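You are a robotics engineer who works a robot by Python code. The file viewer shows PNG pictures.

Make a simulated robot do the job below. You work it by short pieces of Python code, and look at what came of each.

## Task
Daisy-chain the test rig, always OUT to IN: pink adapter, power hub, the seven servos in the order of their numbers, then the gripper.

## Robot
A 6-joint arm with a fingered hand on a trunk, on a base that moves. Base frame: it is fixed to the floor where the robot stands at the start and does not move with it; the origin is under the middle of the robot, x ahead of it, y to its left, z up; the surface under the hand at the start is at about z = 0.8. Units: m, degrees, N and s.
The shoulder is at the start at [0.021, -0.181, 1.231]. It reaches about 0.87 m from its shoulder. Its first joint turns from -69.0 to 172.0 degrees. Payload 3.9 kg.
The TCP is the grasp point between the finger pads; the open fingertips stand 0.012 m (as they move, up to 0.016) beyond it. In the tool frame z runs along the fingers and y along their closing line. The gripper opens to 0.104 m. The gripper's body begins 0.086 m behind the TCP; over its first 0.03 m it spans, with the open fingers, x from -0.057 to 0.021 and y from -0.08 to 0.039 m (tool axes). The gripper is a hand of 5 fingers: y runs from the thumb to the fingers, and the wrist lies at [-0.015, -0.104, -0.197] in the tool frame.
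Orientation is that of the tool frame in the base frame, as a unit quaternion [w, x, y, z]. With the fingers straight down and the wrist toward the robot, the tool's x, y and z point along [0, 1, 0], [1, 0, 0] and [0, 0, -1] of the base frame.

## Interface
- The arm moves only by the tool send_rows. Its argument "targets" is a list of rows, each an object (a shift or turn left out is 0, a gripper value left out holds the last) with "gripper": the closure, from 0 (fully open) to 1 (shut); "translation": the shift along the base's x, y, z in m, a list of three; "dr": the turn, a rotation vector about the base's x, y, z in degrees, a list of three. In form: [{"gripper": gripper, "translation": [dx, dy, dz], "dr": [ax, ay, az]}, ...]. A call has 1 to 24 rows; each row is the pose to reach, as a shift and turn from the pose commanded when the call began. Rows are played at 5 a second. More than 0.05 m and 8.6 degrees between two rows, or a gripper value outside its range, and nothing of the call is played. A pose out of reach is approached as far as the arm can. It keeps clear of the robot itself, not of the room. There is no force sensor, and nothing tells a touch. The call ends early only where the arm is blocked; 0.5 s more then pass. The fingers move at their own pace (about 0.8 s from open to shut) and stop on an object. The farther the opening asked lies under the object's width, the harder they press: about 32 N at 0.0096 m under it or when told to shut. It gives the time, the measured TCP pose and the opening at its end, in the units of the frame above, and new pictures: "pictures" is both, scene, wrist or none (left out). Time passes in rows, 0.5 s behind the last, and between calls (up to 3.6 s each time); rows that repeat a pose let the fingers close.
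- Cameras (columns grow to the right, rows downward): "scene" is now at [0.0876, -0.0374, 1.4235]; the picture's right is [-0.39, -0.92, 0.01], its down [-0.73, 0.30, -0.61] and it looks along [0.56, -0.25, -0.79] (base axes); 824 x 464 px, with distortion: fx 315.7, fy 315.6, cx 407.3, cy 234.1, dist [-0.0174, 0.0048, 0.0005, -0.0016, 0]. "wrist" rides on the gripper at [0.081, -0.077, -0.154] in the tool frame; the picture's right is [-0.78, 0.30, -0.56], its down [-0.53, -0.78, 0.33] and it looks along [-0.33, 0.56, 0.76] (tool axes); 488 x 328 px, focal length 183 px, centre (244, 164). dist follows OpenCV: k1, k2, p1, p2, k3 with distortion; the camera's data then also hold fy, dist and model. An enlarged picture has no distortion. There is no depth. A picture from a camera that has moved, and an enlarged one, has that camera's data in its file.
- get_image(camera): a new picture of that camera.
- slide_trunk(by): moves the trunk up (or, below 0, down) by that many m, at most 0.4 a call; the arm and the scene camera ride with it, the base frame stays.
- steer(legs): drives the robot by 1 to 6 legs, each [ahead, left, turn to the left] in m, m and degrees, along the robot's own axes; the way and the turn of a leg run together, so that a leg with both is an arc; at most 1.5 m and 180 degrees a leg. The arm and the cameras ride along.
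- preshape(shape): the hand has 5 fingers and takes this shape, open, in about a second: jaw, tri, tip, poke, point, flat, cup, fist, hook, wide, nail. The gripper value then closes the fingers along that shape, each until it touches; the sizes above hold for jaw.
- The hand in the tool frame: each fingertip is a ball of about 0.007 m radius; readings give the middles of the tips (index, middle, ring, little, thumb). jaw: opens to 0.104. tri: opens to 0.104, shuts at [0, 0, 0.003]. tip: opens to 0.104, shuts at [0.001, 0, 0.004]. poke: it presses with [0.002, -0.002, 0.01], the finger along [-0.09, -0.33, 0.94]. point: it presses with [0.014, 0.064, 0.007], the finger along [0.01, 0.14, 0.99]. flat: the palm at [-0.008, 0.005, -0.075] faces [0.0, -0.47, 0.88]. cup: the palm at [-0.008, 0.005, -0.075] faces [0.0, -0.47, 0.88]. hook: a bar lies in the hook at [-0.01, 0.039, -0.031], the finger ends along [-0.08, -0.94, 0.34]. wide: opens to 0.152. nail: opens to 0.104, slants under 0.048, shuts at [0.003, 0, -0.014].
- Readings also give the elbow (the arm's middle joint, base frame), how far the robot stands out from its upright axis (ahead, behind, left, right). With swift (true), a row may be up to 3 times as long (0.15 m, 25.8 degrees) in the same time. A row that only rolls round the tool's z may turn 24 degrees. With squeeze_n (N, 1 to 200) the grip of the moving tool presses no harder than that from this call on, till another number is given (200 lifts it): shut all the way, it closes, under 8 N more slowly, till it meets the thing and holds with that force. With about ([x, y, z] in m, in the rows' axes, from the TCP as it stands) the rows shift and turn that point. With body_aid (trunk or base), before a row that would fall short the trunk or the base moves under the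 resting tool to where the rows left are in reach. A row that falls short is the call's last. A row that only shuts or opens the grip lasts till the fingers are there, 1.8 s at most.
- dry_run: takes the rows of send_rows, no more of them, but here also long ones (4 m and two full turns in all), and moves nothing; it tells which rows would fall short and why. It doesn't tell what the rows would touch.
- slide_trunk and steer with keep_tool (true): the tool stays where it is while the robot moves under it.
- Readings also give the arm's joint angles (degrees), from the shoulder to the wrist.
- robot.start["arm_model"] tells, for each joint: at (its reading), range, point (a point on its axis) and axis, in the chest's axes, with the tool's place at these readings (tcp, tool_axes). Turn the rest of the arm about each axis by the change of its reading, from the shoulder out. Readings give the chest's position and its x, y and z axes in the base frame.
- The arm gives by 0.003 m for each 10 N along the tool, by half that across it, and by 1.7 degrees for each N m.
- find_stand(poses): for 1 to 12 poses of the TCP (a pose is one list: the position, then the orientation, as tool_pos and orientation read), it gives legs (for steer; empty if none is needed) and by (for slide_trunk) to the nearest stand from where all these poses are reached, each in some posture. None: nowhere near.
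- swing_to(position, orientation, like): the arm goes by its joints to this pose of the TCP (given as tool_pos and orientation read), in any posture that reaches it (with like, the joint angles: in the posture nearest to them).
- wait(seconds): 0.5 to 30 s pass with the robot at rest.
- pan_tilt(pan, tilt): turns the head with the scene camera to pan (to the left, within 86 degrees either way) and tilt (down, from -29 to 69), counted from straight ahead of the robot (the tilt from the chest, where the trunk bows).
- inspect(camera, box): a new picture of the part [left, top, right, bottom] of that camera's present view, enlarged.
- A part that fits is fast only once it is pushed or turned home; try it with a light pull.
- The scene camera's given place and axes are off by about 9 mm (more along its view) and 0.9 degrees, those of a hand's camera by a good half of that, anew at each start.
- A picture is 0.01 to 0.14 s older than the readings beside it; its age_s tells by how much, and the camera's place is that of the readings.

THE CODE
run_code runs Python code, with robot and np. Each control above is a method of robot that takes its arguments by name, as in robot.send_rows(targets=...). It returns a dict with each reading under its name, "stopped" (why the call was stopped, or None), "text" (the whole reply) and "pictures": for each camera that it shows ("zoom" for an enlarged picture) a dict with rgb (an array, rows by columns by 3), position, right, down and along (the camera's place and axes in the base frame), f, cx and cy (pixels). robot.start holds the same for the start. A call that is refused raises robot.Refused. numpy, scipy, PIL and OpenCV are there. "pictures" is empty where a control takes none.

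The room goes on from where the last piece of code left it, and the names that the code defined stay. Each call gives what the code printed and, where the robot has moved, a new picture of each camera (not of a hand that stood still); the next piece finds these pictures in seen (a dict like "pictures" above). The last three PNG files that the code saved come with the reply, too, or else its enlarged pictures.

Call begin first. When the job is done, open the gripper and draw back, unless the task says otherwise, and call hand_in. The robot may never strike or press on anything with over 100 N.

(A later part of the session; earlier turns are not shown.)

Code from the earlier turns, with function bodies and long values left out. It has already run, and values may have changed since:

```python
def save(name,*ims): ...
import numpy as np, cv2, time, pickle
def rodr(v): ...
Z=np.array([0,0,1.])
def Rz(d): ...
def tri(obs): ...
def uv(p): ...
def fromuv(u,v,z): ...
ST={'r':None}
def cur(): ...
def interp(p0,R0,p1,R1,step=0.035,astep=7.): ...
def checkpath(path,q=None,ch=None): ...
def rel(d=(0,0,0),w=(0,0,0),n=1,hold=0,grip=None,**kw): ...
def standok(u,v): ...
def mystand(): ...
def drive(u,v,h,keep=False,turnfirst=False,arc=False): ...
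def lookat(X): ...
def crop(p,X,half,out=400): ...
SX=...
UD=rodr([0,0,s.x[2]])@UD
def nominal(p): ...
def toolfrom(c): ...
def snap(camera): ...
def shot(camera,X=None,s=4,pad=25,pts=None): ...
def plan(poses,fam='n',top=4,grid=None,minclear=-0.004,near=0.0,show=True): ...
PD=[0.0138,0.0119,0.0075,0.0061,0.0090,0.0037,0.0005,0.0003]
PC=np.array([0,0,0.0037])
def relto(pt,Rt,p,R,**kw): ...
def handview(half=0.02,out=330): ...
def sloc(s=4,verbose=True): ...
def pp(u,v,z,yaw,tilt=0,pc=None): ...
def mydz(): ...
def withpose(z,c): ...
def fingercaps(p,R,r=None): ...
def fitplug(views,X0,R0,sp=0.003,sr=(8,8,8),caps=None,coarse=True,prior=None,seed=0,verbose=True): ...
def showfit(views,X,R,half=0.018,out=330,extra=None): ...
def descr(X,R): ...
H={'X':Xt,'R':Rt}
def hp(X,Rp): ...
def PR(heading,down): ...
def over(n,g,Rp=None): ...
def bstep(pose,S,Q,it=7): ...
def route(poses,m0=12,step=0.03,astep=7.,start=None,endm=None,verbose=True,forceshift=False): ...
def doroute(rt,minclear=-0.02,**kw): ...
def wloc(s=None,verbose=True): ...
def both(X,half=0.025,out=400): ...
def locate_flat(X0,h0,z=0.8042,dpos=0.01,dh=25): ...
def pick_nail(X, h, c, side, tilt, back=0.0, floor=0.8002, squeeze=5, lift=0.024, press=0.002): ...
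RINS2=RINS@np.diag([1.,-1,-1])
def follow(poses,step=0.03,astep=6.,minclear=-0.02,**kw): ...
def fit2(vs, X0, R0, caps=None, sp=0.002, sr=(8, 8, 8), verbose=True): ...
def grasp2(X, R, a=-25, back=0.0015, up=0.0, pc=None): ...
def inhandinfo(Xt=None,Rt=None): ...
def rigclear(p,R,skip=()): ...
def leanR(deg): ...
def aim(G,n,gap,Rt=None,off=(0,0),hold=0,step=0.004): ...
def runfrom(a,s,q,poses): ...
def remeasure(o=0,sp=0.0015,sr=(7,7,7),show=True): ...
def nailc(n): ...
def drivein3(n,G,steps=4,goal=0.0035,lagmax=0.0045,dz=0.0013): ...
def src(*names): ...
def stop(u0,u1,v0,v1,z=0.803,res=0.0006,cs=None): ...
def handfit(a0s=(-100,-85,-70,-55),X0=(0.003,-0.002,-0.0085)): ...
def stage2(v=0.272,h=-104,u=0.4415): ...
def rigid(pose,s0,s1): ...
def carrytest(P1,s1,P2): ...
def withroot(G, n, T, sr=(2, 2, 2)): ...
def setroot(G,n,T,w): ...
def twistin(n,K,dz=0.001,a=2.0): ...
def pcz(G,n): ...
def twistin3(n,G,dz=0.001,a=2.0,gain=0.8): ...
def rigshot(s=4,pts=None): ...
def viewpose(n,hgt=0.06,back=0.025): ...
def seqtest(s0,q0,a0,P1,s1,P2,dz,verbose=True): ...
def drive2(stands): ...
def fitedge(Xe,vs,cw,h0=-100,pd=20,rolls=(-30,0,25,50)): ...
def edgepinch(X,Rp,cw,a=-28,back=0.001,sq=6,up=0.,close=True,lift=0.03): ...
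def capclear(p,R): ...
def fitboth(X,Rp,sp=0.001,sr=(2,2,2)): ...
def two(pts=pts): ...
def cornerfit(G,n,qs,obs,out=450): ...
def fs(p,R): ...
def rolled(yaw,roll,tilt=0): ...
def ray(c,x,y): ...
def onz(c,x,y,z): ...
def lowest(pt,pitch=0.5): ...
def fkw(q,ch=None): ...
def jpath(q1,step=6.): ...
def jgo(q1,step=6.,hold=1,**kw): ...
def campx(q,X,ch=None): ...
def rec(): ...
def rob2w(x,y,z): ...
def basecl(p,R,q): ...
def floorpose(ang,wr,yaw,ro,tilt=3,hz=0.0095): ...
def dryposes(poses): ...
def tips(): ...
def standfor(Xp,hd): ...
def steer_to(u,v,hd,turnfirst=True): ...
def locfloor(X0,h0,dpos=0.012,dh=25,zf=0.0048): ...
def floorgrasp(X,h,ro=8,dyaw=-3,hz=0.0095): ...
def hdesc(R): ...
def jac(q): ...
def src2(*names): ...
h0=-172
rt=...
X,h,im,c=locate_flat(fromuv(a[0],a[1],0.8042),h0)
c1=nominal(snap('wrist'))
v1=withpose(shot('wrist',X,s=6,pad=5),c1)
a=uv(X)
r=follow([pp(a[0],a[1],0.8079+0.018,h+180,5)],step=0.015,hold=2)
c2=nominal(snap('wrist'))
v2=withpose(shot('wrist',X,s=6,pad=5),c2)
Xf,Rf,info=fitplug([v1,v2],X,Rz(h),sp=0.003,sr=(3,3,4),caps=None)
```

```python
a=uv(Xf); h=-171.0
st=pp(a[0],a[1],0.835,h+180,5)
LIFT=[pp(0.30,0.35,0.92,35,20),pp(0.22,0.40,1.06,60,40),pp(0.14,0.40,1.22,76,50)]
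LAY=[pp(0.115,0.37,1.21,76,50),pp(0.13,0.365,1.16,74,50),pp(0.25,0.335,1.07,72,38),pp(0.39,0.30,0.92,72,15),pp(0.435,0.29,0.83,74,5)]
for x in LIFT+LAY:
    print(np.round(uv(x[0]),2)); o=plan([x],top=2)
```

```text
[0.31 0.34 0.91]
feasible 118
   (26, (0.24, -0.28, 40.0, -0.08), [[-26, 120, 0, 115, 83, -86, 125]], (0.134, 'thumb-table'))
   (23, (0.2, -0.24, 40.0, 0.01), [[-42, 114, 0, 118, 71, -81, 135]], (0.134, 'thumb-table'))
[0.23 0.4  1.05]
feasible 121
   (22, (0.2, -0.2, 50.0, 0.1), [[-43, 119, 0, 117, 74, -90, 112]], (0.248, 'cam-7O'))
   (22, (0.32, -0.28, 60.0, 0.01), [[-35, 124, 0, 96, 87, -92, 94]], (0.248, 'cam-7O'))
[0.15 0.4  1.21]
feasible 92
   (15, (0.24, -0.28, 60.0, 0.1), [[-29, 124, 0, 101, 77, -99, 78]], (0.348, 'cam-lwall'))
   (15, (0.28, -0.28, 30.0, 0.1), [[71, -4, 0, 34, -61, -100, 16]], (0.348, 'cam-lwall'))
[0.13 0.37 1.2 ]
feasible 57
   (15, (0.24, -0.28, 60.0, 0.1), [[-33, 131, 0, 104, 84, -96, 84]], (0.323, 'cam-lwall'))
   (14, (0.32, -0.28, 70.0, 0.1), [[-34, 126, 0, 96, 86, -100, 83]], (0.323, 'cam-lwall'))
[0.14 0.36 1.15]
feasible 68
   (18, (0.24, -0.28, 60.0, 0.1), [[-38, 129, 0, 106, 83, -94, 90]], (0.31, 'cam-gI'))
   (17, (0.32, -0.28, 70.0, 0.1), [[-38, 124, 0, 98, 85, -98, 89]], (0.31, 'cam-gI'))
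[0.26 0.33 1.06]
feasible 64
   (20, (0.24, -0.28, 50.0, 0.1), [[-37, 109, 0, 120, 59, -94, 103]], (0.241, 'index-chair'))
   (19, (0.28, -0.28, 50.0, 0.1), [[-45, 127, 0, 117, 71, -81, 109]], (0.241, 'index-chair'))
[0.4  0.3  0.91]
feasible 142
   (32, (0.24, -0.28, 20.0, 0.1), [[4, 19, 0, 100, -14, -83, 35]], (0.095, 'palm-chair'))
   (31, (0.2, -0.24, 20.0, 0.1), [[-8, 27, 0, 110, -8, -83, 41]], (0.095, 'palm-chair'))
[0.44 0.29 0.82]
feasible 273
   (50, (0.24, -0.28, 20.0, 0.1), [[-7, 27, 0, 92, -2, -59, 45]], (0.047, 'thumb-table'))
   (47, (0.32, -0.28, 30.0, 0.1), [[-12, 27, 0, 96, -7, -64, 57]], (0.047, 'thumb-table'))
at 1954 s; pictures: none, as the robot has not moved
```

```python
LIFT=[st,pp(0.31,0.35,0.90,40,15),pp(0.27,0.38,1.0,80,30),pp(0.19,0.44,1.12,105,45),pp(0.15,0.47,1.21,110,50)]
LAY=[pp(0.14,0.44,1.17,105,50),pp(0.25,0.37,1.08,88,38),pp(0.39,0.315,0.92,76,15),pp(0.435,0.295,0.83,74,5)]
rt=route(LIFT+LAY,m0=12,endm=20)
rt=route(LIFT,tail=LAY[:1],m0=12,endm=15)
```

```text
route [('move', 0, 43, 14)] end q [-5, 27, 0, 88, -1, -57, 44] (0.047, 'thumb-table')
route [('move', 0, 21, 14), ('shift', (0.32, -0.28, 40.0, 0.1)), ('move', 21, 23, 30)] end q [53, 7, 0, 61, -47, -84, -6] (0.051, 'thumb-table')
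at 1954 s; pictures: none, as the robot has not moved
```

```python
c=nominal(snap('wrist')); c['loc']=None
im=pick_nail(np.array([Xf[0],Xf[1],0.806]),h,c,-1,5,floor=0.802); save('a.png',im); print(H)
```

```text
down: read-target [ 0.3  0.3 -2.6]
width [0.0084] 0.007 [0.0033, 0.01, -0.0141] [0.0032, -0.0126, -0.0151]
{'X': array([ 0.003 ,  0.    , -0.0108]), 'R': array([[-0.9962,  0.    , -0.0872],
       [ 0.    ,  1.    ,  0.    ],
       [ 0.0872, -0.    , -0.9962]]), 'lag': np.float64(0.0030290882051063374)}
at 1959 s; pictures: scene, wrist, a.png
```

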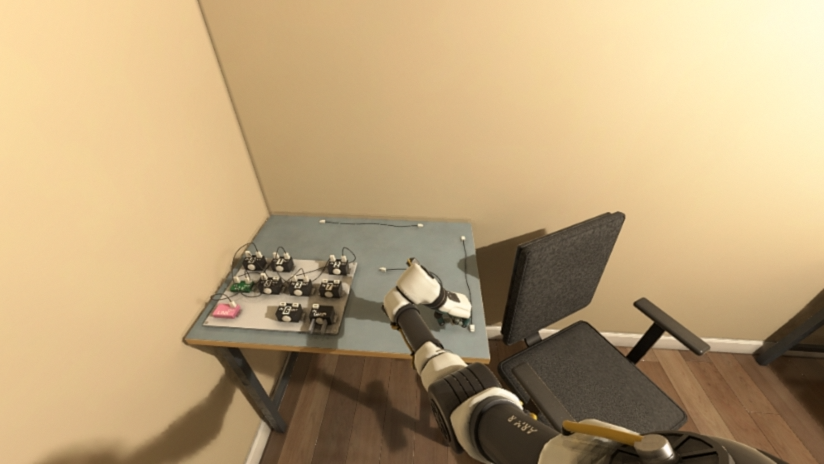

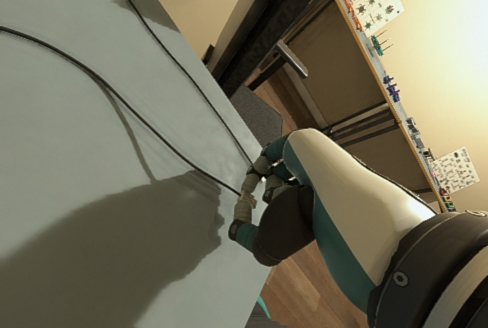

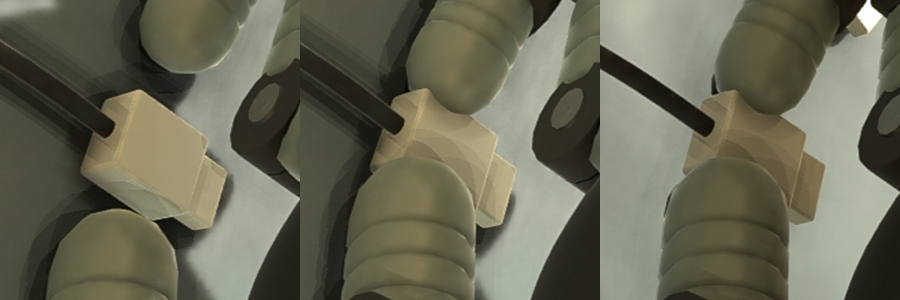

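```python
r=follow(LIFT[1:],step=0.025,astep=5,hold=2); print(r['grip_width'],r['joint angles'])
im=handfit(); save('a.png',im)
```

```text
0.0069 [61.7, -4.9, 0.0, 52.1, -45.2, -71.9, -16.5]
{'n': 11, 'vis': 25, 'inl': 11, 'med': 0.13} [0.4, 0.31, 0.3, 0.3]
in tool [ 2.2 -3.6 -8.7] a -58.3 yaw -1.0 roll 2.4 | tips in plug frame [-4.9 11.9  4.1] [-5.  -8.9  3. ] w 0.0069
at 1966 s; pictures: scene, wrist, a.png
```

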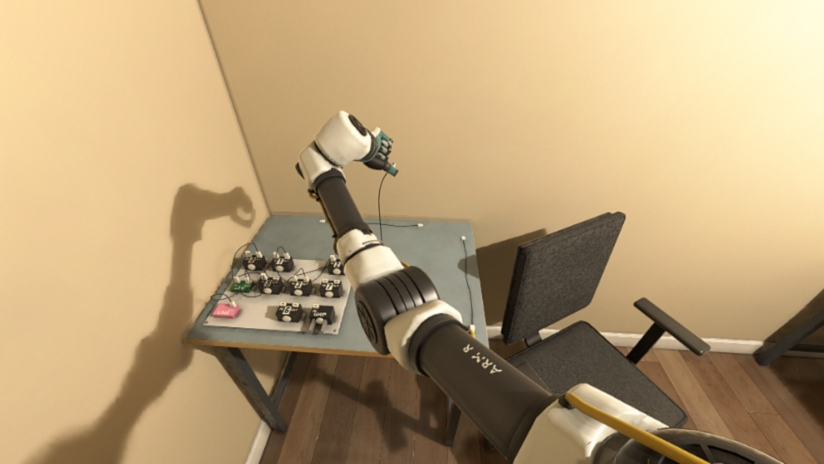

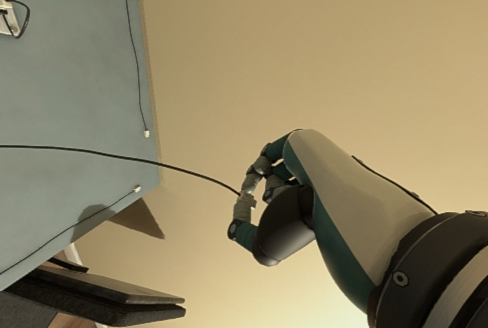

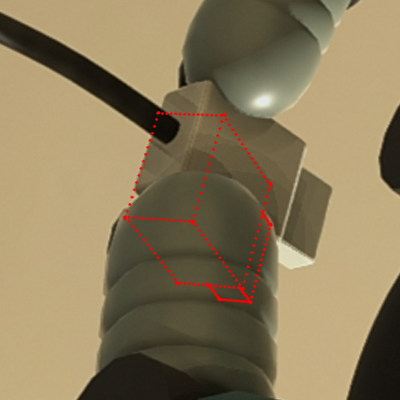

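```python
r=follow(LAY[:2],step=0.02,astep=5,hold=1); print(r['grip_width'],r['joint angles'])
```

```text
0.0081 [35.7, -1.9, 0.0, 81.1, -45.3, -87.1, -0.8]
at 1973 s; pictures: scene, wrist
```

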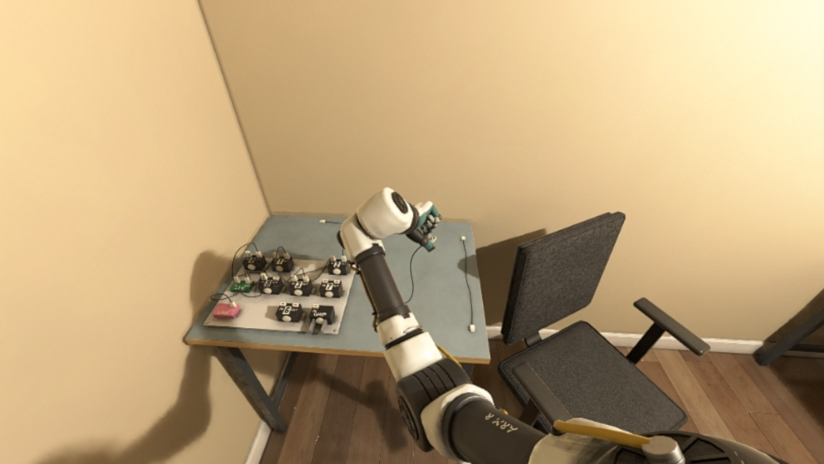

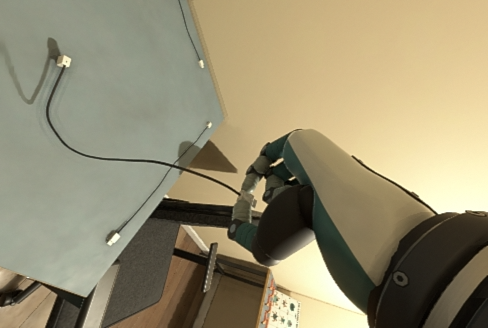

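```python
r=follow([pp(0.33,0.35,1.01,82,28),pp(0.40,0.325,0.92,76,15)],step=0.02,astep=5,hold=1); print(r['grip_width'],r['joint angles'])
im=handfit(); save('a.png',im)
```

```text
0.0077 [6.6, 22.9, 0.0, 94.2, -9.3, -77.6, 31.5]
{'n': 54, 'vis': 61, 'inl': 44, 'med': 0.3} [0.63, 0.63, 0.58, 0.43]
in tool [  2.2   0.1 -10.6] a -85.9 yaw -2.3 roll -0.1 | tips in plug frame [-2.7  8.3  3.5] [ -2.4 -13.9   4. ] w 0.0077
at 1977 s; pictures: scene, wrist, a.png
```

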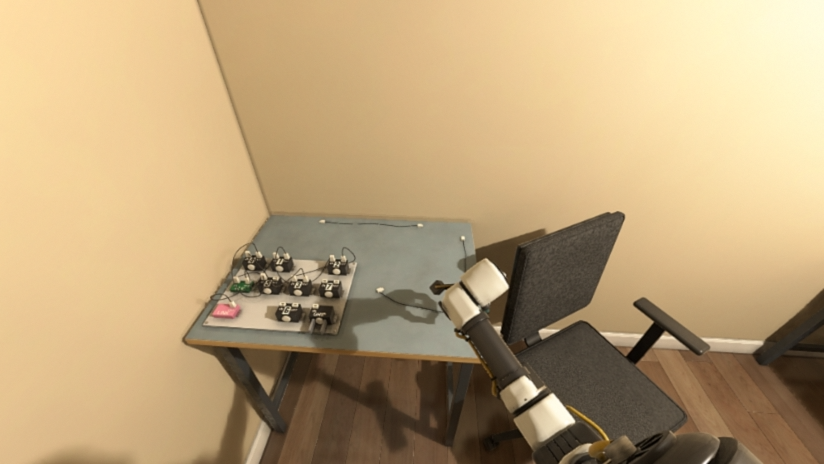

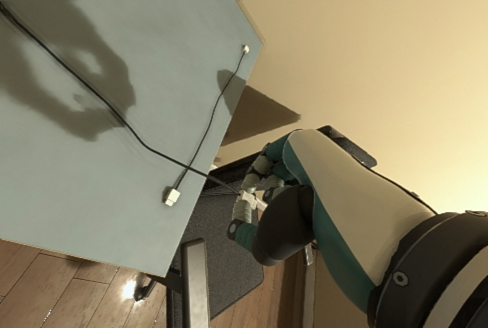

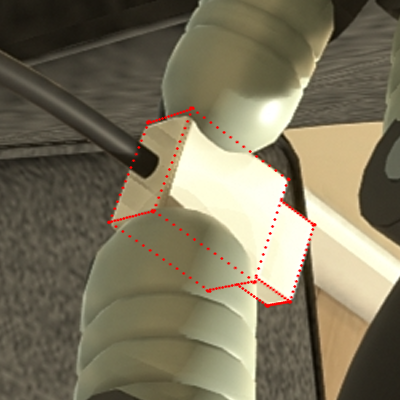

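```python
H['X']=np.array([0.0025,-0.0012,-0.0106])
pt,Rt=hp(fromuv(0.4415,0.28,0.7975),PR(-106,18)); print(hdesc(Rt),rigclear(pt,Rt))
r=follow([pp(0.43,0.29,0.87,75,8),(pt+0.025*Z,Rt)],step=0.02,astep=5,hold=2); print(r['grip_width'],r['joint angles'])
c=wloc(); p,R=toolfrom(c); print(uv(p-cur()[0])*1000)
```

```text
yaw 21 zdir [ 0.23  0.08 -0.97] ydir z 0.01 xdir z 0.24 (0.0289, 'thumb-table')
0.0076 [-16.6, 37.9, 0.0, 92.0, 18.5, -37.7, 51.1]
[-1.456   0.6371  0.9257]
at 1979 s; pictures: scene, wrist
```

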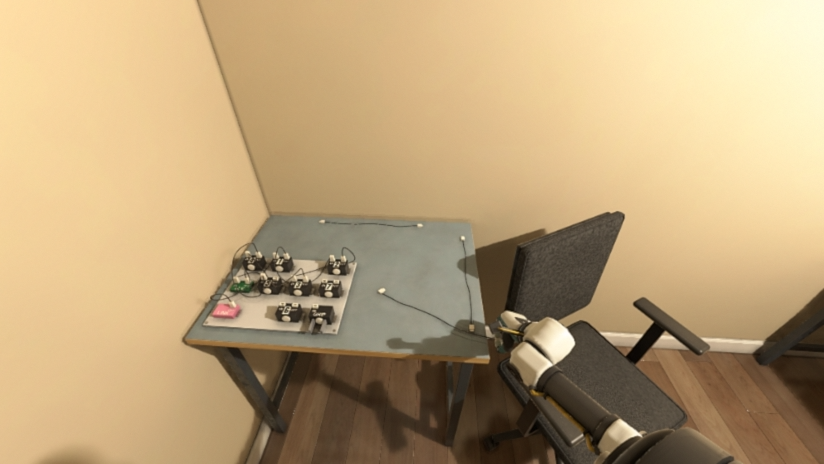

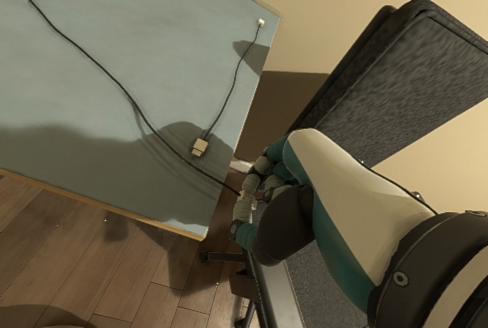

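```python
relto(pt,Rt,p,R,step=0.008,hold=2)
stage2(0.28,-106)
print(mystand(),ST['r']['joint angles'])
Xe=fromuv(0.44,0.279,0.797)
vs,cr,cw=both(Xe,0.03,330); save('a.png',np.concatenate([x['rgb'] for x in cr],1))
```

```text
route [('move', 0, 8, 27)] end q [5, 11, 0, 69, -41, -65, 38] (0.015, 'thumb-table')
(0.238, -0.285, 20.0) [8.3, 8.9, 0.0, 76.1, -41.2, -72.9, 31.4]
loc [None, (26, 0.05)]
at 1991 s; pictures: scene, wrist, a.png
```

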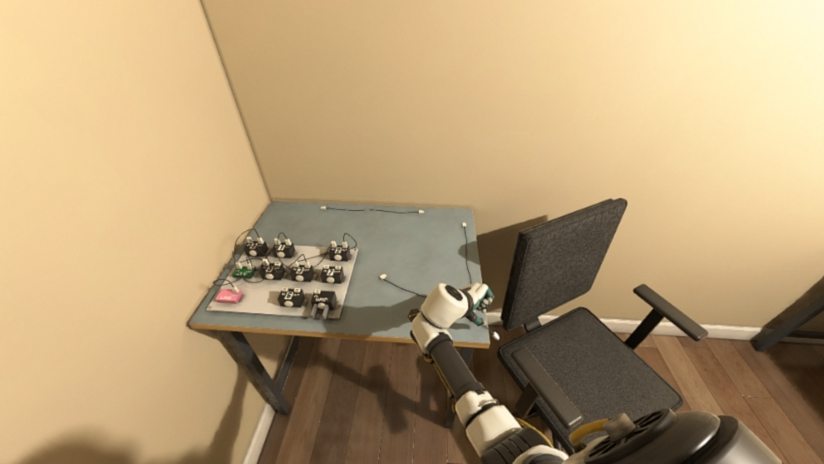

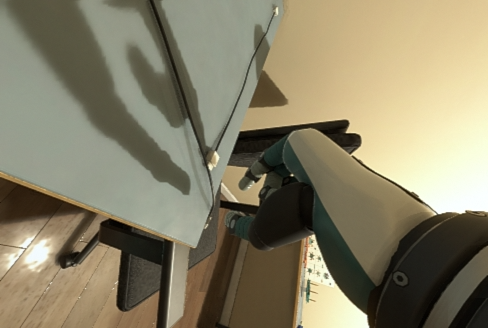

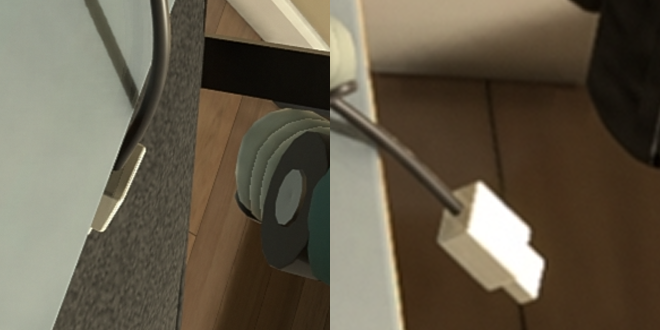

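```python
src2('fit2','wfit','edgepinch')
r=follow([pp(0.44,0.285,0.85,74,28,PC)],hold=2)
vs,cr,cw=both(fromuv(0.44,0.272,0.79),0.035,400); save('a.png',np.concatenate([x['rgb'] for x in cr],1))
```

```text
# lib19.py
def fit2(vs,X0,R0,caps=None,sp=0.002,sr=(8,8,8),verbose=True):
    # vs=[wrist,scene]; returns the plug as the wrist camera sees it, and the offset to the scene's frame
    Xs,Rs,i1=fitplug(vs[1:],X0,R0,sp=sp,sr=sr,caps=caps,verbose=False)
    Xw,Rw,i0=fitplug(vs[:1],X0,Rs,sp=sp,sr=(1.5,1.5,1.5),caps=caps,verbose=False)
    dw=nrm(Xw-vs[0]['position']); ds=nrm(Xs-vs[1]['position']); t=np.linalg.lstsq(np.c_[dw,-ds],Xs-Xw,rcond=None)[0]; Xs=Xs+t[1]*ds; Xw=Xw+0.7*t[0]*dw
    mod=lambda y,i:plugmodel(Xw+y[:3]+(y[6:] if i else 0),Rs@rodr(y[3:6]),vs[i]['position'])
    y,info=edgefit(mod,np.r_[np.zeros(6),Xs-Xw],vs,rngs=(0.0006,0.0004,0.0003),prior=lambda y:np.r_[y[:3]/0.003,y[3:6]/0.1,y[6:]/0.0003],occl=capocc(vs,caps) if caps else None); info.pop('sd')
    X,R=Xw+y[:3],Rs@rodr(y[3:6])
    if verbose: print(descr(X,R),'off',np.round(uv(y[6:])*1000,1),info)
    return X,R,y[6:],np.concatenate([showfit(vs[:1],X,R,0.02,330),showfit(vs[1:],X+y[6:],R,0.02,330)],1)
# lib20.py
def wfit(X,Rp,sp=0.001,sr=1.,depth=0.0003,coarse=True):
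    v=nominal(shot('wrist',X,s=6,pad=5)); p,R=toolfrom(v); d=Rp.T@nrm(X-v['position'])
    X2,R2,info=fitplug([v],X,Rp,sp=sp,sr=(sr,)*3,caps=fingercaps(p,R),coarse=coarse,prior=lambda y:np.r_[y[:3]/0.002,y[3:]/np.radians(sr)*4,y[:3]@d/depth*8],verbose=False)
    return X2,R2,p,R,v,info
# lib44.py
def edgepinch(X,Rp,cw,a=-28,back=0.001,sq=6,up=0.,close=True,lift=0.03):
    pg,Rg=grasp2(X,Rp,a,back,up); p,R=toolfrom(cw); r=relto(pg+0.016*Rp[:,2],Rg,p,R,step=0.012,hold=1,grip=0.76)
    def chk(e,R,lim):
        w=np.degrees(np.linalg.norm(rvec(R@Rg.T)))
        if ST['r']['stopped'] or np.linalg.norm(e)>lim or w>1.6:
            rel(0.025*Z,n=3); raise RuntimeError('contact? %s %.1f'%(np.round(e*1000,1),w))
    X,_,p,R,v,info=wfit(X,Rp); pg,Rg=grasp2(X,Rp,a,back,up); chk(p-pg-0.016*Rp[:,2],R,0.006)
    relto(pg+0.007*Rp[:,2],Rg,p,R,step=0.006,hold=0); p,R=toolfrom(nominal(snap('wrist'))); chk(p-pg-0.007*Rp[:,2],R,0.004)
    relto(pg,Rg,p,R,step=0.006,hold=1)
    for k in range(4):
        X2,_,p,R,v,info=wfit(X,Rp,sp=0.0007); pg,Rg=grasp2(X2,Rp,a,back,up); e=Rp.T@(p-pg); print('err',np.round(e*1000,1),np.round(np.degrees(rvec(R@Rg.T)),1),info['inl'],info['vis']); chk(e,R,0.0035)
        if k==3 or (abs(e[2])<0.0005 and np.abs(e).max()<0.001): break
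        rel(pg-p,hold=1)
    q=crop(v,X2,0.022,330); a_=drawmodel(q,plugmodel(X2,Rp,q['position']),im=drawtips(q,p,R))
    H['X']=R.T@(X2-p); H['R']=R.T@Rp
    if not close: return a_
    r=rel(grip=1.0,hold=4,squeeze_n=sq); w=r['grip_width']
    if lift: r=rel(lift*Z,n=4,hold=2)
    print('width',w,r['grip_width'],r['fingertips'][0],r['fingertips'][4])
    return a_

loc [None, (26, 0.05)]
at 1992 s; pictures: scene, wrist, a.png
```

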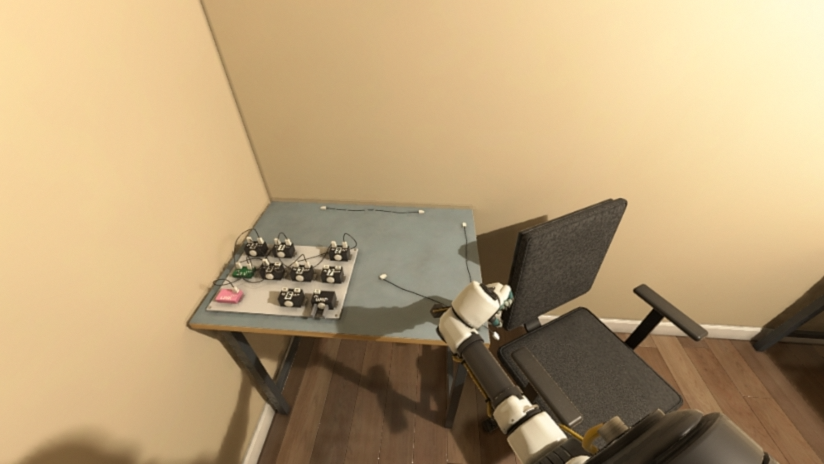

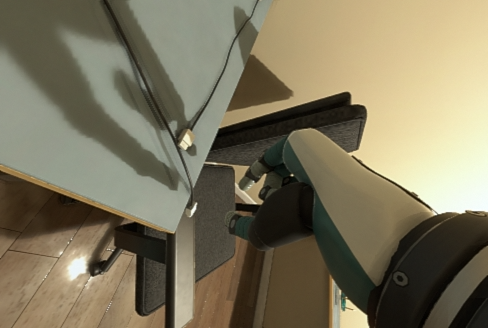

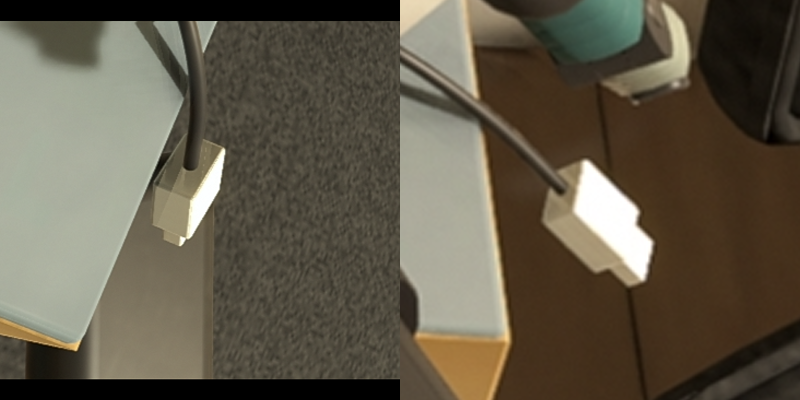

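```python
Xe,res_=tri([(cr[0],188,190),(cr[1],190,215)]); print(uv(Xe),res_)
caps=fingercaps(*toolfrom(cw)); outs=[]
for ro in (-25,0,20):
    outs.append(fit2(vs,Xe,PR(-112,42)@rodr([np.radians(ro),0,0]),caps,sp=0.003,sr=(12,10,10)))
save('a.png',np.concatenate([o[3] for o in outs],0))
```

```text
[0.4395 0.2727 0.7857] [0.0011 0.0011]
plug uv [438.4 273.8 787.2] heading -122.5 pitchdown 35.6 roll -4.1 off [ 0.1 -3.5  0. ] {'n': 166, 'vis': 177, 'inl': 140, 'med': 0.24}
plug uv [438.3 273.8 787.3] heading -122.5 pitchdown 35.6 roll -4.1 off [ 0.1 -3.5  0. ] {'n': 166, 'vis': 177, 'inl': 139, 'med': 0.25}
plug uv [438.3 273.8 787.3] heading -122.5 pitchdown 35.6 roll -4.1 off [ 0.1 -3.5  0. ] {'n': 166, 'vis': 177, 'inl': 139, 'med': 0.25}
at 1992 s; pictures: a.png
```

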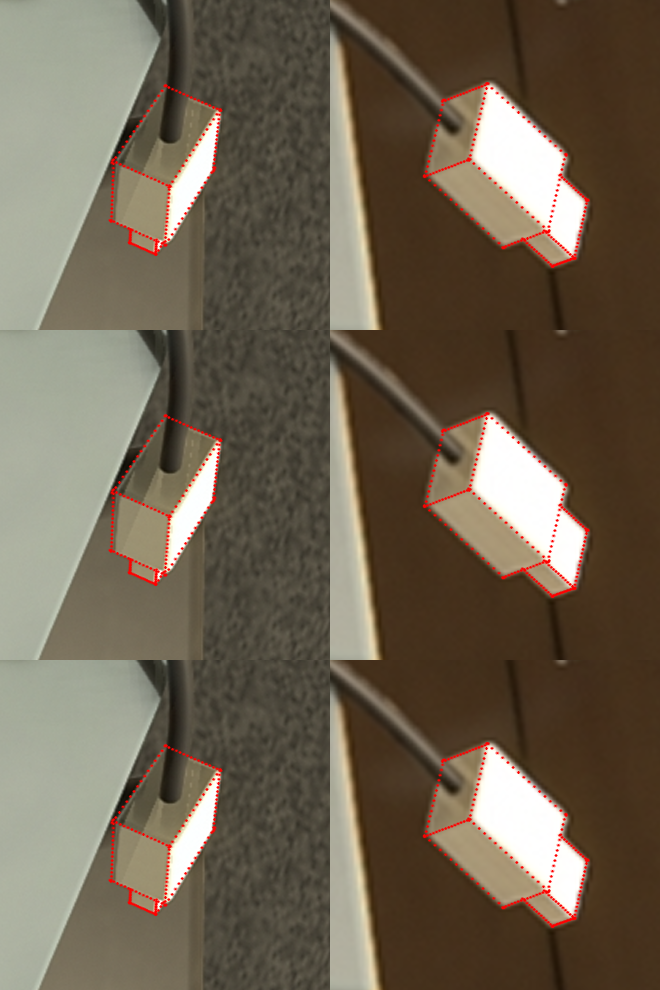

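```python
X,Rp,off,_=outs[1]
for a_ in (-22,-28,-35,-45):
    pg,Rg=grasp2(X+off,Rp,a_,-0.0003); print(a_,hdesc(Rg),'cap',round(capclear(pg,Rg),4),rigclear(pg,Rg),checkpath(interp(*cur(),pg,Rg,0.02,5)))
print(ST['r']['fingertips'])
pg,Rg=grasp2(X+off,Rp,-28,-0.0003)
for a_,b_,rr in fingercaps(pg,Rg): print(np.round(uv(a_),4),np.round(uv(b_),4),rr)
```

```text
-22 yaw 8 zdir [-0.54  0.01 -0.84] ydir z -0.07 xdir z -0.53 cap -0.0036 (0.0147, 'thumb-table') {'ok': True, 'n': 4, 'q': array([  9.,  12.,   0.,  67., -33., -75.,  44.]), 'margin': np.float64(35.1), 'clear': (0.015, 'thumb-table'), 'jump': np.float64(5.9)}
-28 yaw 7 zdir [-0.45  0.02 -0.89] ydir z -0.07 xdir z -0.44 cap -0.0018 (0.0175, 'thumb-table') {'ok': True, 'n': 4, 'q': array([  7.,  14.,   0.,  72., -27., -74.,  46.]), 'margin': np.float64(37.3), 'clear': (0.018, 'thumb-table'), 'jump': np.float64(4.2)}
-35 yaw 7 zdir [-0.34  0.04 -0.94] ydir z -0.07 xdir z -0.33 cap 0.0003 (0.02, 'thumb-table') {'ok': True, 'n': 4, 'q': array([  3.,  17.,   0.,  77., -20., -72.,  48.]), 'margin': np.float64(40.0), 'clear': (0.02, 'thumb-table'), 'jump': np.float64(3.9)}
-45 yaw 6 zdir [-0.17  0.05 -0.98] ydir z -0.07 xdir z -0.16 cap 0.0033 (0.0225, 'thumb-table') {'ok': True, 'n': 5, 'q': array([ -2.,  21.,   0.,  83., -10., -67.,  53.]), 'margin': np.float64(41.4), 'clear': (0.023, 'thumb-table'), 'jump': np.float64(4.1)}
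[[0.0, 0.019, 0.0043], [-0.0087, -0.0042, -0.0456], [-0.0245, -0.0069, -0.0562], [-0.0361, -0.0083, -0.0621], [0.0, -0.0197, 0.0027]]
[0.445  0.288  0.7853] [0.4451 0.3035 0.7941] 0.0075
[0.4451 0.3035 0.7941] [0.4403 0.3182 0.8121] 0.008
[0.4319 0.2518 0.7895] [0.4228 0.2498 0.806 ] 0.0085
[0.4228 0.2498 0.806 ] [0.4081 0.2507 0.835 ] 0.01
at 1992 s; pictures: none, as the robot has not moved
```

```python
n='5O'; A_=-33
pg,Rg=grasp2(X,Rp,A_,-0.0003); H['X']=Rg.T@(X-pg); H['R']=Rg.T@Rp
P1=[(pg,Rg),(pg+0.04*Z,Rg),pp(0.42,0.285,0.89,80,30),pp(0.40,0.275,0.98,95,20)]
P2=[pp(-0.03,0.385,0.955,145,0),pp(-0.13,0.385,0.925,162,-20),over(n,0.028,RINS2),over(n,0.0,RINS2)]
print(np.round(uv(P2[-1][0]),3),rigclear(*P2[-2]),rigclear(*P2[-1]))
def combos(P1,P2,S0,S1,top=8,umin=-0.06):
    res=[]; qn=np.array(ST['r']['joint angles'],float); sn=np.array(list(mystand())+[mydz()])
    for s0 in S0:
        q=qn
        for t in np.linspace(0,1,8)[1:]:
            Q,m=bstep(cur(),np.array([sn+(np.array(s0)-sn)*t]),q[None]); q=Q[0]
        m1,q1,a=runfrom(cur(),np.array(s0),q,P1)
        if m1<10: continue
        for s1 in S1:
            b=rigid(a,s0,s1); ub=uv(b[0])
            if ub[0]<umin or ub[0]>0.12 or ub[1]<0.33 or ub[1]>0.46: continue
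            m2,q2,_=runfrom(b,np.array(list(s1)+[s0[3]]),q1,P2)
            res.append((int(min(m1,m2)),s0,s1,np.round(ub,2).tolist(),int(m1),int(m2),np.round(q2).astype(int).tolist()))
    res.sort(key=lambda x:-x[0])
    for x in res[:top]: print(x)
    return res
S0=[(0.238,-0.285,20,0.11),(0.28,-0.28,30,0.1),(0.30,-0.28,38,0.1),(0.32,-0.28,45,0.1),(0.24,-0.28,35,0.1)]
S1=[(u,v,hh) for u in (0.06,0.10,0.14) for v in (-0.10,-0.14) for hh in (54,60,66,72) if standok(u,v)]
res=combos(P1,P2,S0,S1,12)
```

```text
[-0.209  0.431  0.867] (0.0574, 'thumb-3I') (0.0324, 'thumb-3I')
(-1, (0.238, -0.285, 20, 0.11), (0.14, -0.14, 54), [-0.03, 0.42, 0.97], 27, -1, [43, 27, 0, 36, 68, -84, -45])
(-1, (0.28, -0.28, 30, 0.1), (0.14, -0.1, 60), [-0.03, 0.45, 0.97], 20, -1, [-66, 131, 0, 79, 59, 51, 70])
(-1, (0.28, -0.28, 30, 0.1), (0.14, -0.14, 54), [0.03, 0.42, 0.97], 20, -1, [36, 28, 0, 50, 70, -84, -37])
(-1, (0.28, -0.28, 30, 0.1), (0.14, -0.14, 60), [-0.03, 0.41, 0.97], 20, -1, [-66, 126, 0, 90, 51, 52, 65])
at 1992 s; pictures: none, as the robot has not moved
```

```python
src2('bstep','bmargin')
for x in P2: print(np.round(uv(x[0]),3),hdesc(x[1])); o=plan([x],top=2)
o=plan(P2,top=6)
o=plan(P2[1:],top=6)
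```

```text
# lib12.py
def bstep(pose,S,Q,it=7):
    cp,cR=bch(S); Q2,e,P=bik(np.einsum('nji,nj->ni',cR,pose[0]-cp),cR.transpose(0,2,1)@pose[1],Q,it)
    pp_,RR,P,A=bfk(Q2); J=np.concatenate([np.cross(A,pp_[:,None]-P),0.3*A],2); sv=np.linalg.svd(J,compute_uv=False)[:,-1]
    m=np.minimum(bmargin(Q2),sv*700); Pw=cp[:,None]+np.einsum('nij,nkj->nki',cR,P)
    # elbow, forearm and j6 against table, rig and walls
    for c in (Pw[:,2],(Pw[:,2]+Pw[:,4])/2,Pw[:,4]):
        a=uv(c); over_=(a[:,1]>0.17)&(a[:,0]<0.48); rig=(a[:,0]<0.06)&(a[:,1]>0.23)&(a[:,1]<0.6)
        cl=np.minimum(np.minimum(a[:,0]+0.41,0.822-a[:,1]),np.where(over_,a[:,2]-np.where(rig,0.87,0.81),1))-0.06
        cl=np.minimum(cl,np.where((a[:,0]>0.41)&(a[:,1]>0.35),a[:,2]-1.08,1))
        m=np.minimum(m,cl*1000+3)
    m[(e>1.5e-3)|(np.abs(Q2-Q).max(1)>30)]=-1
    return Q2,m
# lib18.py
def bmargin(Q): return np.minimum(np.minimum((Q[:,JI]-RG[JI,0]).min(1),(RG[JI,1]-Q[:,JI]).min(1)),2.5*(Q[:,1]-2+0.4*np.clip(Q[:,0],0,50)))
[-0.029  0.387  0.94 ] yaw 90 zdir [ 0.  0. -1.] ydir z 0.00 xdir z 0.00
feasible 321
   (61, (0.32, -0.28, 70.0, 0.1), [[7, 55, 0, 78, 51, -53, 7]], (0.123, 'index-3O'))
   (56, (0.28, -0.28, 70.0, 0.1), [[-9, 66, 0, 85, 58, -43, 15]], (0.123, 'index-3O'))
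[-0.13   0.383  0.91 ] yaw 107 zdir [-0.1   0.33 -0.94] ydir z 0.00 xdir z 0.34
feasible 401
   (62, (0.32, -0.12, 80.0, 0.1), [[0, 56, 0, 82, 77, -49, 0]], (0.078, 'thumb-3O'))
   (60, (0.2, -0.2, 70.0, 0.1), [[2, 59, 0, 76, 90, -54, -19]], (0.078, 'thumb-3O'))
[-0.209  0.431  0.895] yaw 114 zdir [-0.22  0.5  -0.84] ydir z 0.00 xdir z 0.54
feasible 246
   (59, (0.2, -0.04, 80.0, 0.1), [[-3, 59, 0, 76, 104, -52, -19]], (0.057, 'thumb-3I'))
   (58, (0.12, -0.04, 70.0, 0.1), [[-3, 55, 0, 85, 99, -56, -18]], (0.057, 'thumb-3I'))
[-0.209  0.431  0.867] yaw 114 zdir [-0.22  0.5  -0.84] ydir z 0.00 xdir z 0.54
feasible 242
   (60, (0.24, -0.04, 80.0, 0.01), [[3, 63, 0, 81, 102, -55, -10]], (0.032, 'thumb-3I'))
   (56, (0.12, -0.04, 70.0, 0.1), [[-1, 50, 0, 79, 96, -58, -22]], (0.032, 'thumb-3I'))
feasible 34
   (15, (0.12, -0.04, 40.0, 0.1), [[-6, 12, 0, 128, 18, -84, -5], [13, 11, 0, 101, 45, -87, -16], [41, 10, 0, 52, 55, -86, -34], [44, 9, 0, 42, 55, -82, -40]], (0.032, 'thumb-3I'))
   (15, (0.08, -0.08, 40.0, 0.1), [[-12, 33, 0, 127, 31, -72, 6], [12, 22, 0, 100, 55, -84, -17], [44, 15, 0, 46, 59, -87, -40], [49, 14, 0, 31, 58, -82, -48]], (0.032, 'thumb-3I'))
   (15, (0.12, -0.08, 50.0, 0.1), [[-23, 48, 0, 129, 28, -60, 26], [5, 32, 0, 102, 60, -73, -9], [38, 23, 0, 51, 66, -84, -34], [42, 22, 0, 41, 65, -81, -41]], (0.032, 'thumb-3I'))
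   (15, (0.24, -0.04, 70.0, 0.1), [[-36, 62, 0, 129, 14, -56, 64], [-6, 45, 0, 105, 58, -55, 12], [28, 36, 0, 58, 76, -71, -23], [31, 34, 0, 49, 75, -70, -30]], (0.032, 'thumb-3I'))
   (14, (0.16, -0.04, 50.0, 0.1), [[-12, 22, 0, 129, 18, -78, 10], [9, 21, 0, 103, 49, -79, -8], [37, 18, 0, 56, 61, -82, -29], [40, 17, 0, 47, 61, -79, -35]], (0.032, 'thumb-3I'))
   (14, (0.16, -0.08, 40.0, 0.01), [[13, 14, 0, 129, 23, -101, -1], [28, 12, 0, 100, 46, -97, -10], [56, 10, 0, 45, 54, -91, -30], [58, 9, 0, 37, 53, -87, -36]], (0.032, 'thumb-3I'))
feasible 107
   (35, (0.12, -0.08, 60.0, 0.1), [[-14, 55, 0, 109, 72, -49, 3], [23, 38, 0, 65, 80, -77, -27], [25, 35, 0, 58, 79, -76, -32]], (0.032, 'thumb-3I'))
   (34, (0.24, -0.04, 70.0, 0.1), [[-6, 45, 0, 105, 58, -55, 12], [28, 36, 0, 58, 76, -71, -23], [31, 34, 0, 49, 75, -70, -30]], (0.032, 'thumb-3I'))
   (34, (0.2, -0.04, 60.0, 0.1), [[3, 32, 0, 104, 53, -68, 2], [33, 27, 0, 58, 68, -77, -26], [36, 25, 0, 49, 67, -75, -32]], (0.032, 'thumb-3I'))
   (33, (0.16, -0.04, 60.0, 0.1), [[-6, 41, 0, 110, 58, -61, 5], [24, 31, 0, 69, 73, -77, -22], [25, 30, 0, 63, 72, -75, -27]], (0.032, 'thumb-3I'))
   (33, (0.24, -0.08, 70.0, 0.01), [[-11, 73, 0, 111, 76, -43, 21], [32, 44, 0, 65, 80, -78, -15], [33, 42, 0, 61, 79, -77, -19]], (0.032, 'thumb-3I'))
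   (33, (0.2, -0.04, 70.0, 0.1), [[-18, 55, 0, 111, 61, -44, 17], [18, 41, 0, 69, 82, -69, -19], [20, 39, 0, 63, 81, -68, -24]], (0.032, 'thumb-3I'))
at 1992 s; pictures: none, as the robot has not moved
```

```python
P2=[over(n,0.045,RINS2),over(n,0.02,RINS2),over(n,0.0,RINS2)]
s0=np.array(list(mystand())+[mydz()]); qn=np.array(ST['r']['joint angles'],float)
res=[]
for (ue,ve) in [(0.38,0.26),(0.40,0.25),(0.40,0.28),(0.42,0.23)]:
    P1=[(pg,Rg),(pg+0.04*Z,Rg),pp(0.42,0.28,0.88,80,25),pp(ue,ve,0.965,113,0)]
    m1,q1,a=runfrom(cur(),s0,qn,P1)
    for s1 in [(u,v,hh) for u in (0.08,0.12,0.16) for v in (-0.05,-0.08,-0.11) for hh in (58,62,66,70) if standok(u,v)]:
        b=rigid(a,s0,s1); ub=uv(b[0])
        if not(-0.2<ub[0]<-0.1 and 0.35<ub[1]<0.42): continue
        m2,q2,_=runfrom(b,np.array(list(s1)+[s0[3]]),q1,P2)
        res.append((int(min(m1,m2)),(ue,ve),s1,np.round(ub,2).tolist(),int(m1),int(m2),np.round(q2).astype(int).tolist()))
res.sort(key=lambda x:-x[5]-x[0])
for x in res[:10]: print(x)
```

```text
(31, (0.4, 0.28), (0.16, -0.08, 70), [-0.17, 0.41, 0.95], 31, 36, [19, 44, 0, 56, 88, -69, -32])
(26, (0.38, 0.26), (0.16, -0.08, 66), [-0.13, 0.4, 0.95], 26, 33, [26, 38, 0, 51, 81, -73, -34])
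(26, (0.38, 0.26), (0.12, -0.08, 66), [-0.17, 0.4, 0.95], 26, 32, [15, 43, 0, 62, 89, -70, -32])
(26, (0.38, 0.26), (0.16, -0.05, 70), [-0.17, 0.41, 0.95], 26, 32, [12, 43, 0, 67, 88, -65, -26])
(26, (0.38, 0.26), (0.16, -0.08, 70), [-0.17, 0.38, 0.95], 26, 32, [19, 44, 0, 56, 88, -69, -32])
(29, (0.4, 0.28), (0.12, -0.11, 66), [-0.17, 0.4, 0.95], 31, 29, [24, 43, 0, 48, 87, -75, -39])
(26, (0.38, 0.26), (0.12, -0.11, 66), [-0.17, 0.37, 0.95], 26, 29, [24, 43, 0, 48, 87, -75, -39])
(23, (0.38, 0.26), (0.12, -0.11, 62), [-0.14, 0.39, 0.95], 26, 23, [33, 37, 0, 42, 79, -77, -42])
(18, (0.38, 0.26), (0.16, -0.11, 70), [-0.17, 0.35, 0.95], 26, 18, [30, 43, 0, 38, 86, -74, -43])
(18, (0.4, 0.28), (0.16, -0.11, 70), [-0.17, 0.38, 0.95], 31, 18, [30, 43, 0, 38, 86, -74, -43])
at 1992 s; pictures: none, as the robot has not moved
```

```python
im=edgepinch(X,Rp,cw,A_,back=-0.0003,sq=5.5,close=False); 
sv_=shot('scene',X,s=6,pad=5)
save('a.png',np.concatenate([im,crop(withpose(sv_,sloc(verbose=False)),X,0.035,330)['rgb']],1)); inhandinfo()
```

```text
err [2.  0.3 0.2] [-0.2  0.2  0.1] 41 77
err [ 0.   0.  -0.4] [-0.1  0.2  0.1] 44 77
in tool [-0.1  0.   3.2] a -32.8 yaw 0.0 roll -0.2 | tips in plug frame [ 0.8 19.  -0.7] [  0.2 -20.3   0.9] w 0.0267
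at 1996 s; pictures: scene, wrist, a.png
```

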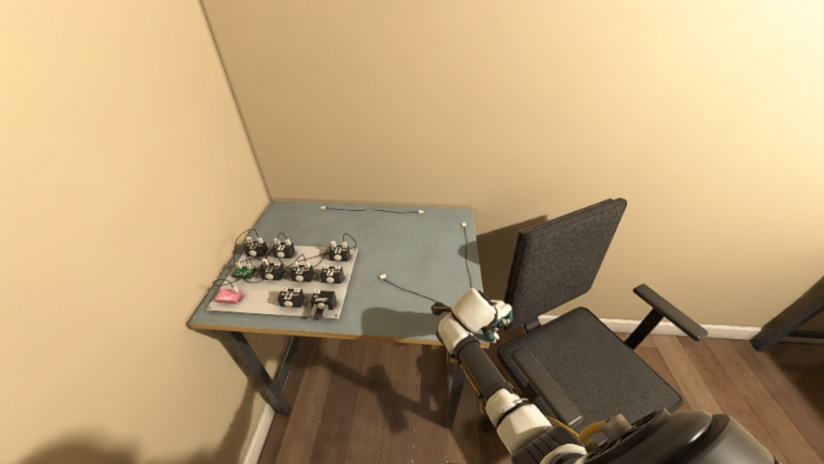

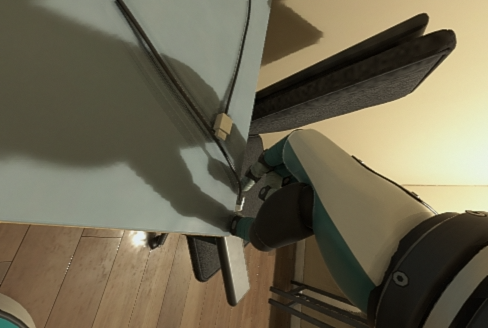

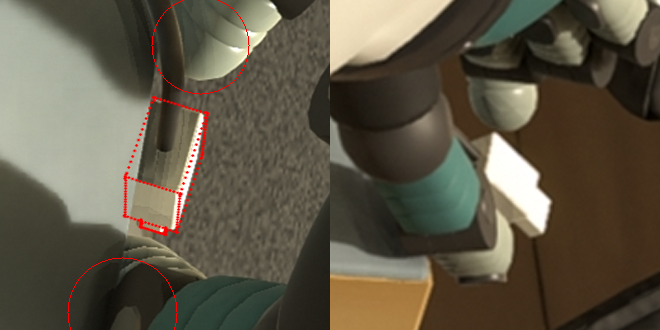

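```python
r=rel(grip=1.0,hold=4,squeeze_n=5.5); print(r['grip_width'],r['fingertips'][0],r['fingertips'][4])
r=rel(0.035*Z+0.005*UD,n=4,hold=1); print(r['grip_width']); i1=handview(out=330)
assert r['grip_width']>0.006
r=follow([pp(0.42,0.28,0.88,80,25),pp(0.395,0.27,0.965,113,0)],step=0.03,astep=7); print(r['grip_width']); i2=handview(out=330)
save('a.png',np.concatenate([i1,i2],1))
```

```text
0.0103 [0.0012, 0.0105, 0.0035] [-0.0016, -0.013, 0.0037]
0.0103
0.0088
at 2002 s; pictures: scene, wrist, a.png
```

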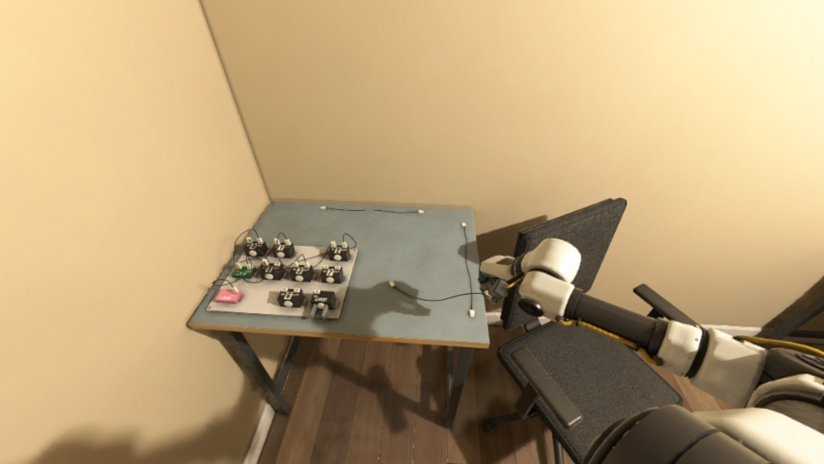

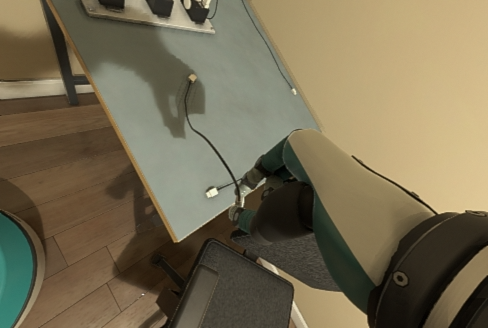

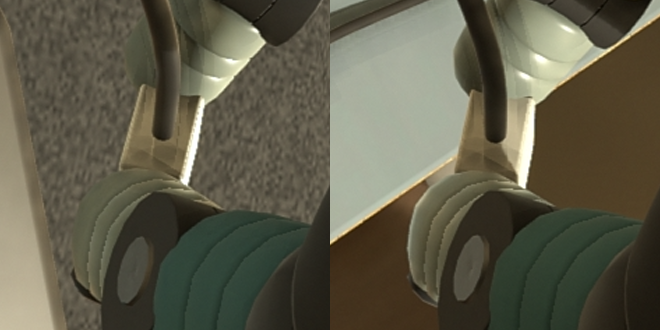

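```python
r=drive(0.14,-0.08,68,arc=True); print(r['grip_width'],mystand(),uv(cur()[0]))
r=follow([over(n,0.045,RINS2),over(n,0.025,RINS2)],step=0.025,astep=7); print(r['grip_width'],r['joint angles'])
lookat(SX[n]*0.6+0.4*fromuv(-0.18,0.42,0.84))
G=remeasure(); save('a.png',G['im']); print(descr(G['X'],G['Rp']))
```

```text
0.0081 (0.138, -0.076, 67.1) [-0.1583  0.4218  0.9531]
0.0071 [14.8, 45.0, 0.0, 67.7, 87.9, -70.1, -25.4]
{'n': 58, 'vis': 66, 'inl': 53, 'med': 0.13}
in tool [-3.3  0.5  8.2] a -36.7 yaw -3.2 roll 1.2 | tips in plug frame [-7.2  9.9 -0.7] [ -5.8 -13.9  -0.5] w 0.0066
plug uv [-211.4  430.3  880.8] heading -51.9 pitchdown 84.4 roll -3.8
at 2008 s; pictures: scene, wrist, a.png
```

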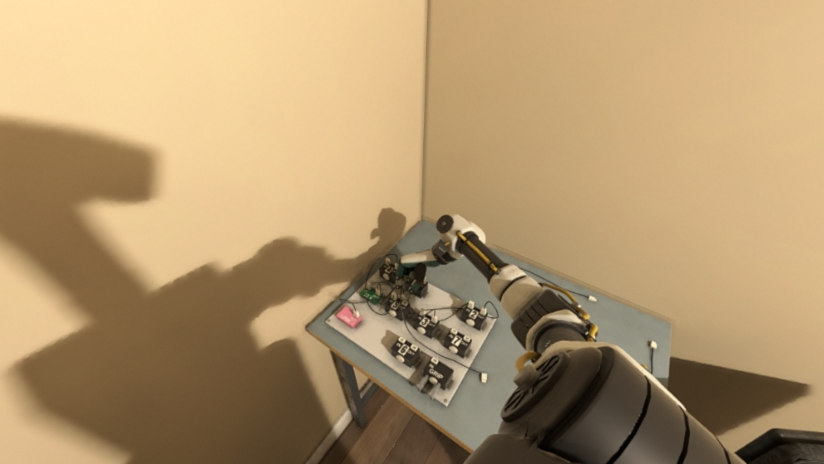

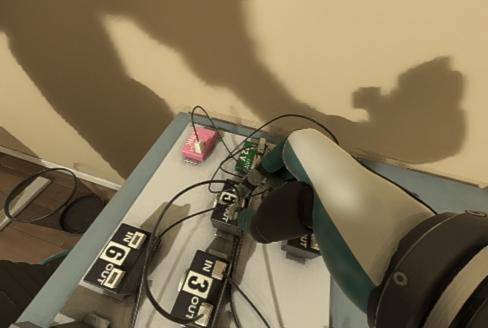

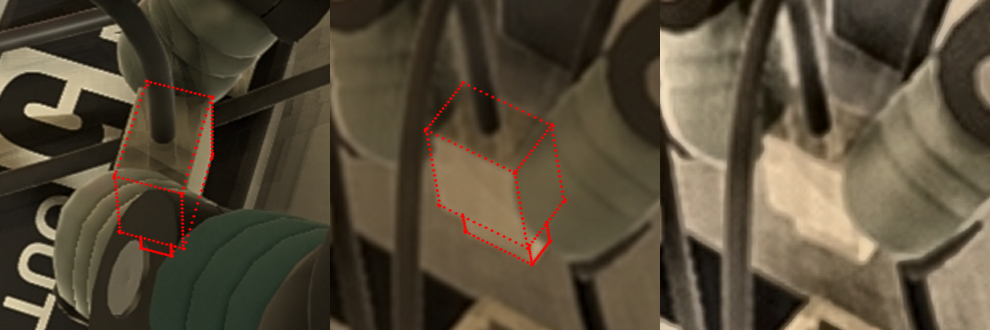

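```python
G=remeasure(sp=0.001,sr=(4,4,4)); print(descr(G['X'],G['Rp']),G['q'],PD); im0=G['im']
r=aim(G,n,0.003,leanR(1),step=0.005); print(r['grip_width'])
G=remeasure(sp=0.0007,sr=(3,3,3)); print(descr(G['X'],G['Rp']),G['q'],np.round(uv(G['tip']-SX[n])*1000,1))
if G['q']>0.6:
    r=aim(G,n,-0.002,leanR(0.5),step=0.002); print(r['grip_width'])
    G2=remeasure(sp=0.001,sr=(3,3,3)); print(descr(G2['X'],G2['Rp']),G2['q'],np.round(uv(G2['tip']-SX[n])*1000,1))
    save('a.png',np.concatenate([im0,G['im'],G2['im']],0))
else: save('a.png',np.concatenate([im0,G['im']],0))
```

```text
{'n': 57, 'vis': 63, 'inl': 51, 'med': 0.11}
in tool [-3.5  0.6  8.3] a -36.8 yaw -2.8 roll 3.0 | tips in plug frame [-7.3  9.9 -0.5] [ -6.  -13.9  -1.1] w 0.0066
plug uv [-211.5  430.5  880.7] heading -48.2 pitchdown 84.6 roll -3.5 0.8095238095238095 [0.0138, 0.0119, 0.0075, 0.0061, 0.009, 0.0037, 0.0005, 0.0003]
0.0066
{'n': 56, 'vis': 68, 'inl': 52, 'med': 0.13}
in tool [-3.6  0.4  8.5] a -36.4 yaw -1.2 roll 2.6 | tips in plug frame [-7.3 10.2 -0.5] [ -6.7 -13.6  -1. ] w 0.0066
plug uv [-208.9  428.6  866.6] heading 59.3 pitchdown 88.0 roll 1.9 0.7647058823529411 [-0.3 -0.5  2.9]
0.0066
{'n': 63, 'vis': 69, 'inl': 55, 'med': 0.22}
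in tool [-2.9  0.6  7.9] a -37.0 yaw -5.5 roll 1.6 | tips in plug frame [-7.1  9.6 -0.5] [ -4.7 -14.1  -0.5] w 0.0066
plug uv [-209.8  429.4  863.6] heading -89.3 pitchdown 85.6 roll -4.3 0.7971014492753623 [ 0.1  0.3 -0.2]
at 2011 s; pictures: scene, wrist, a.png
```

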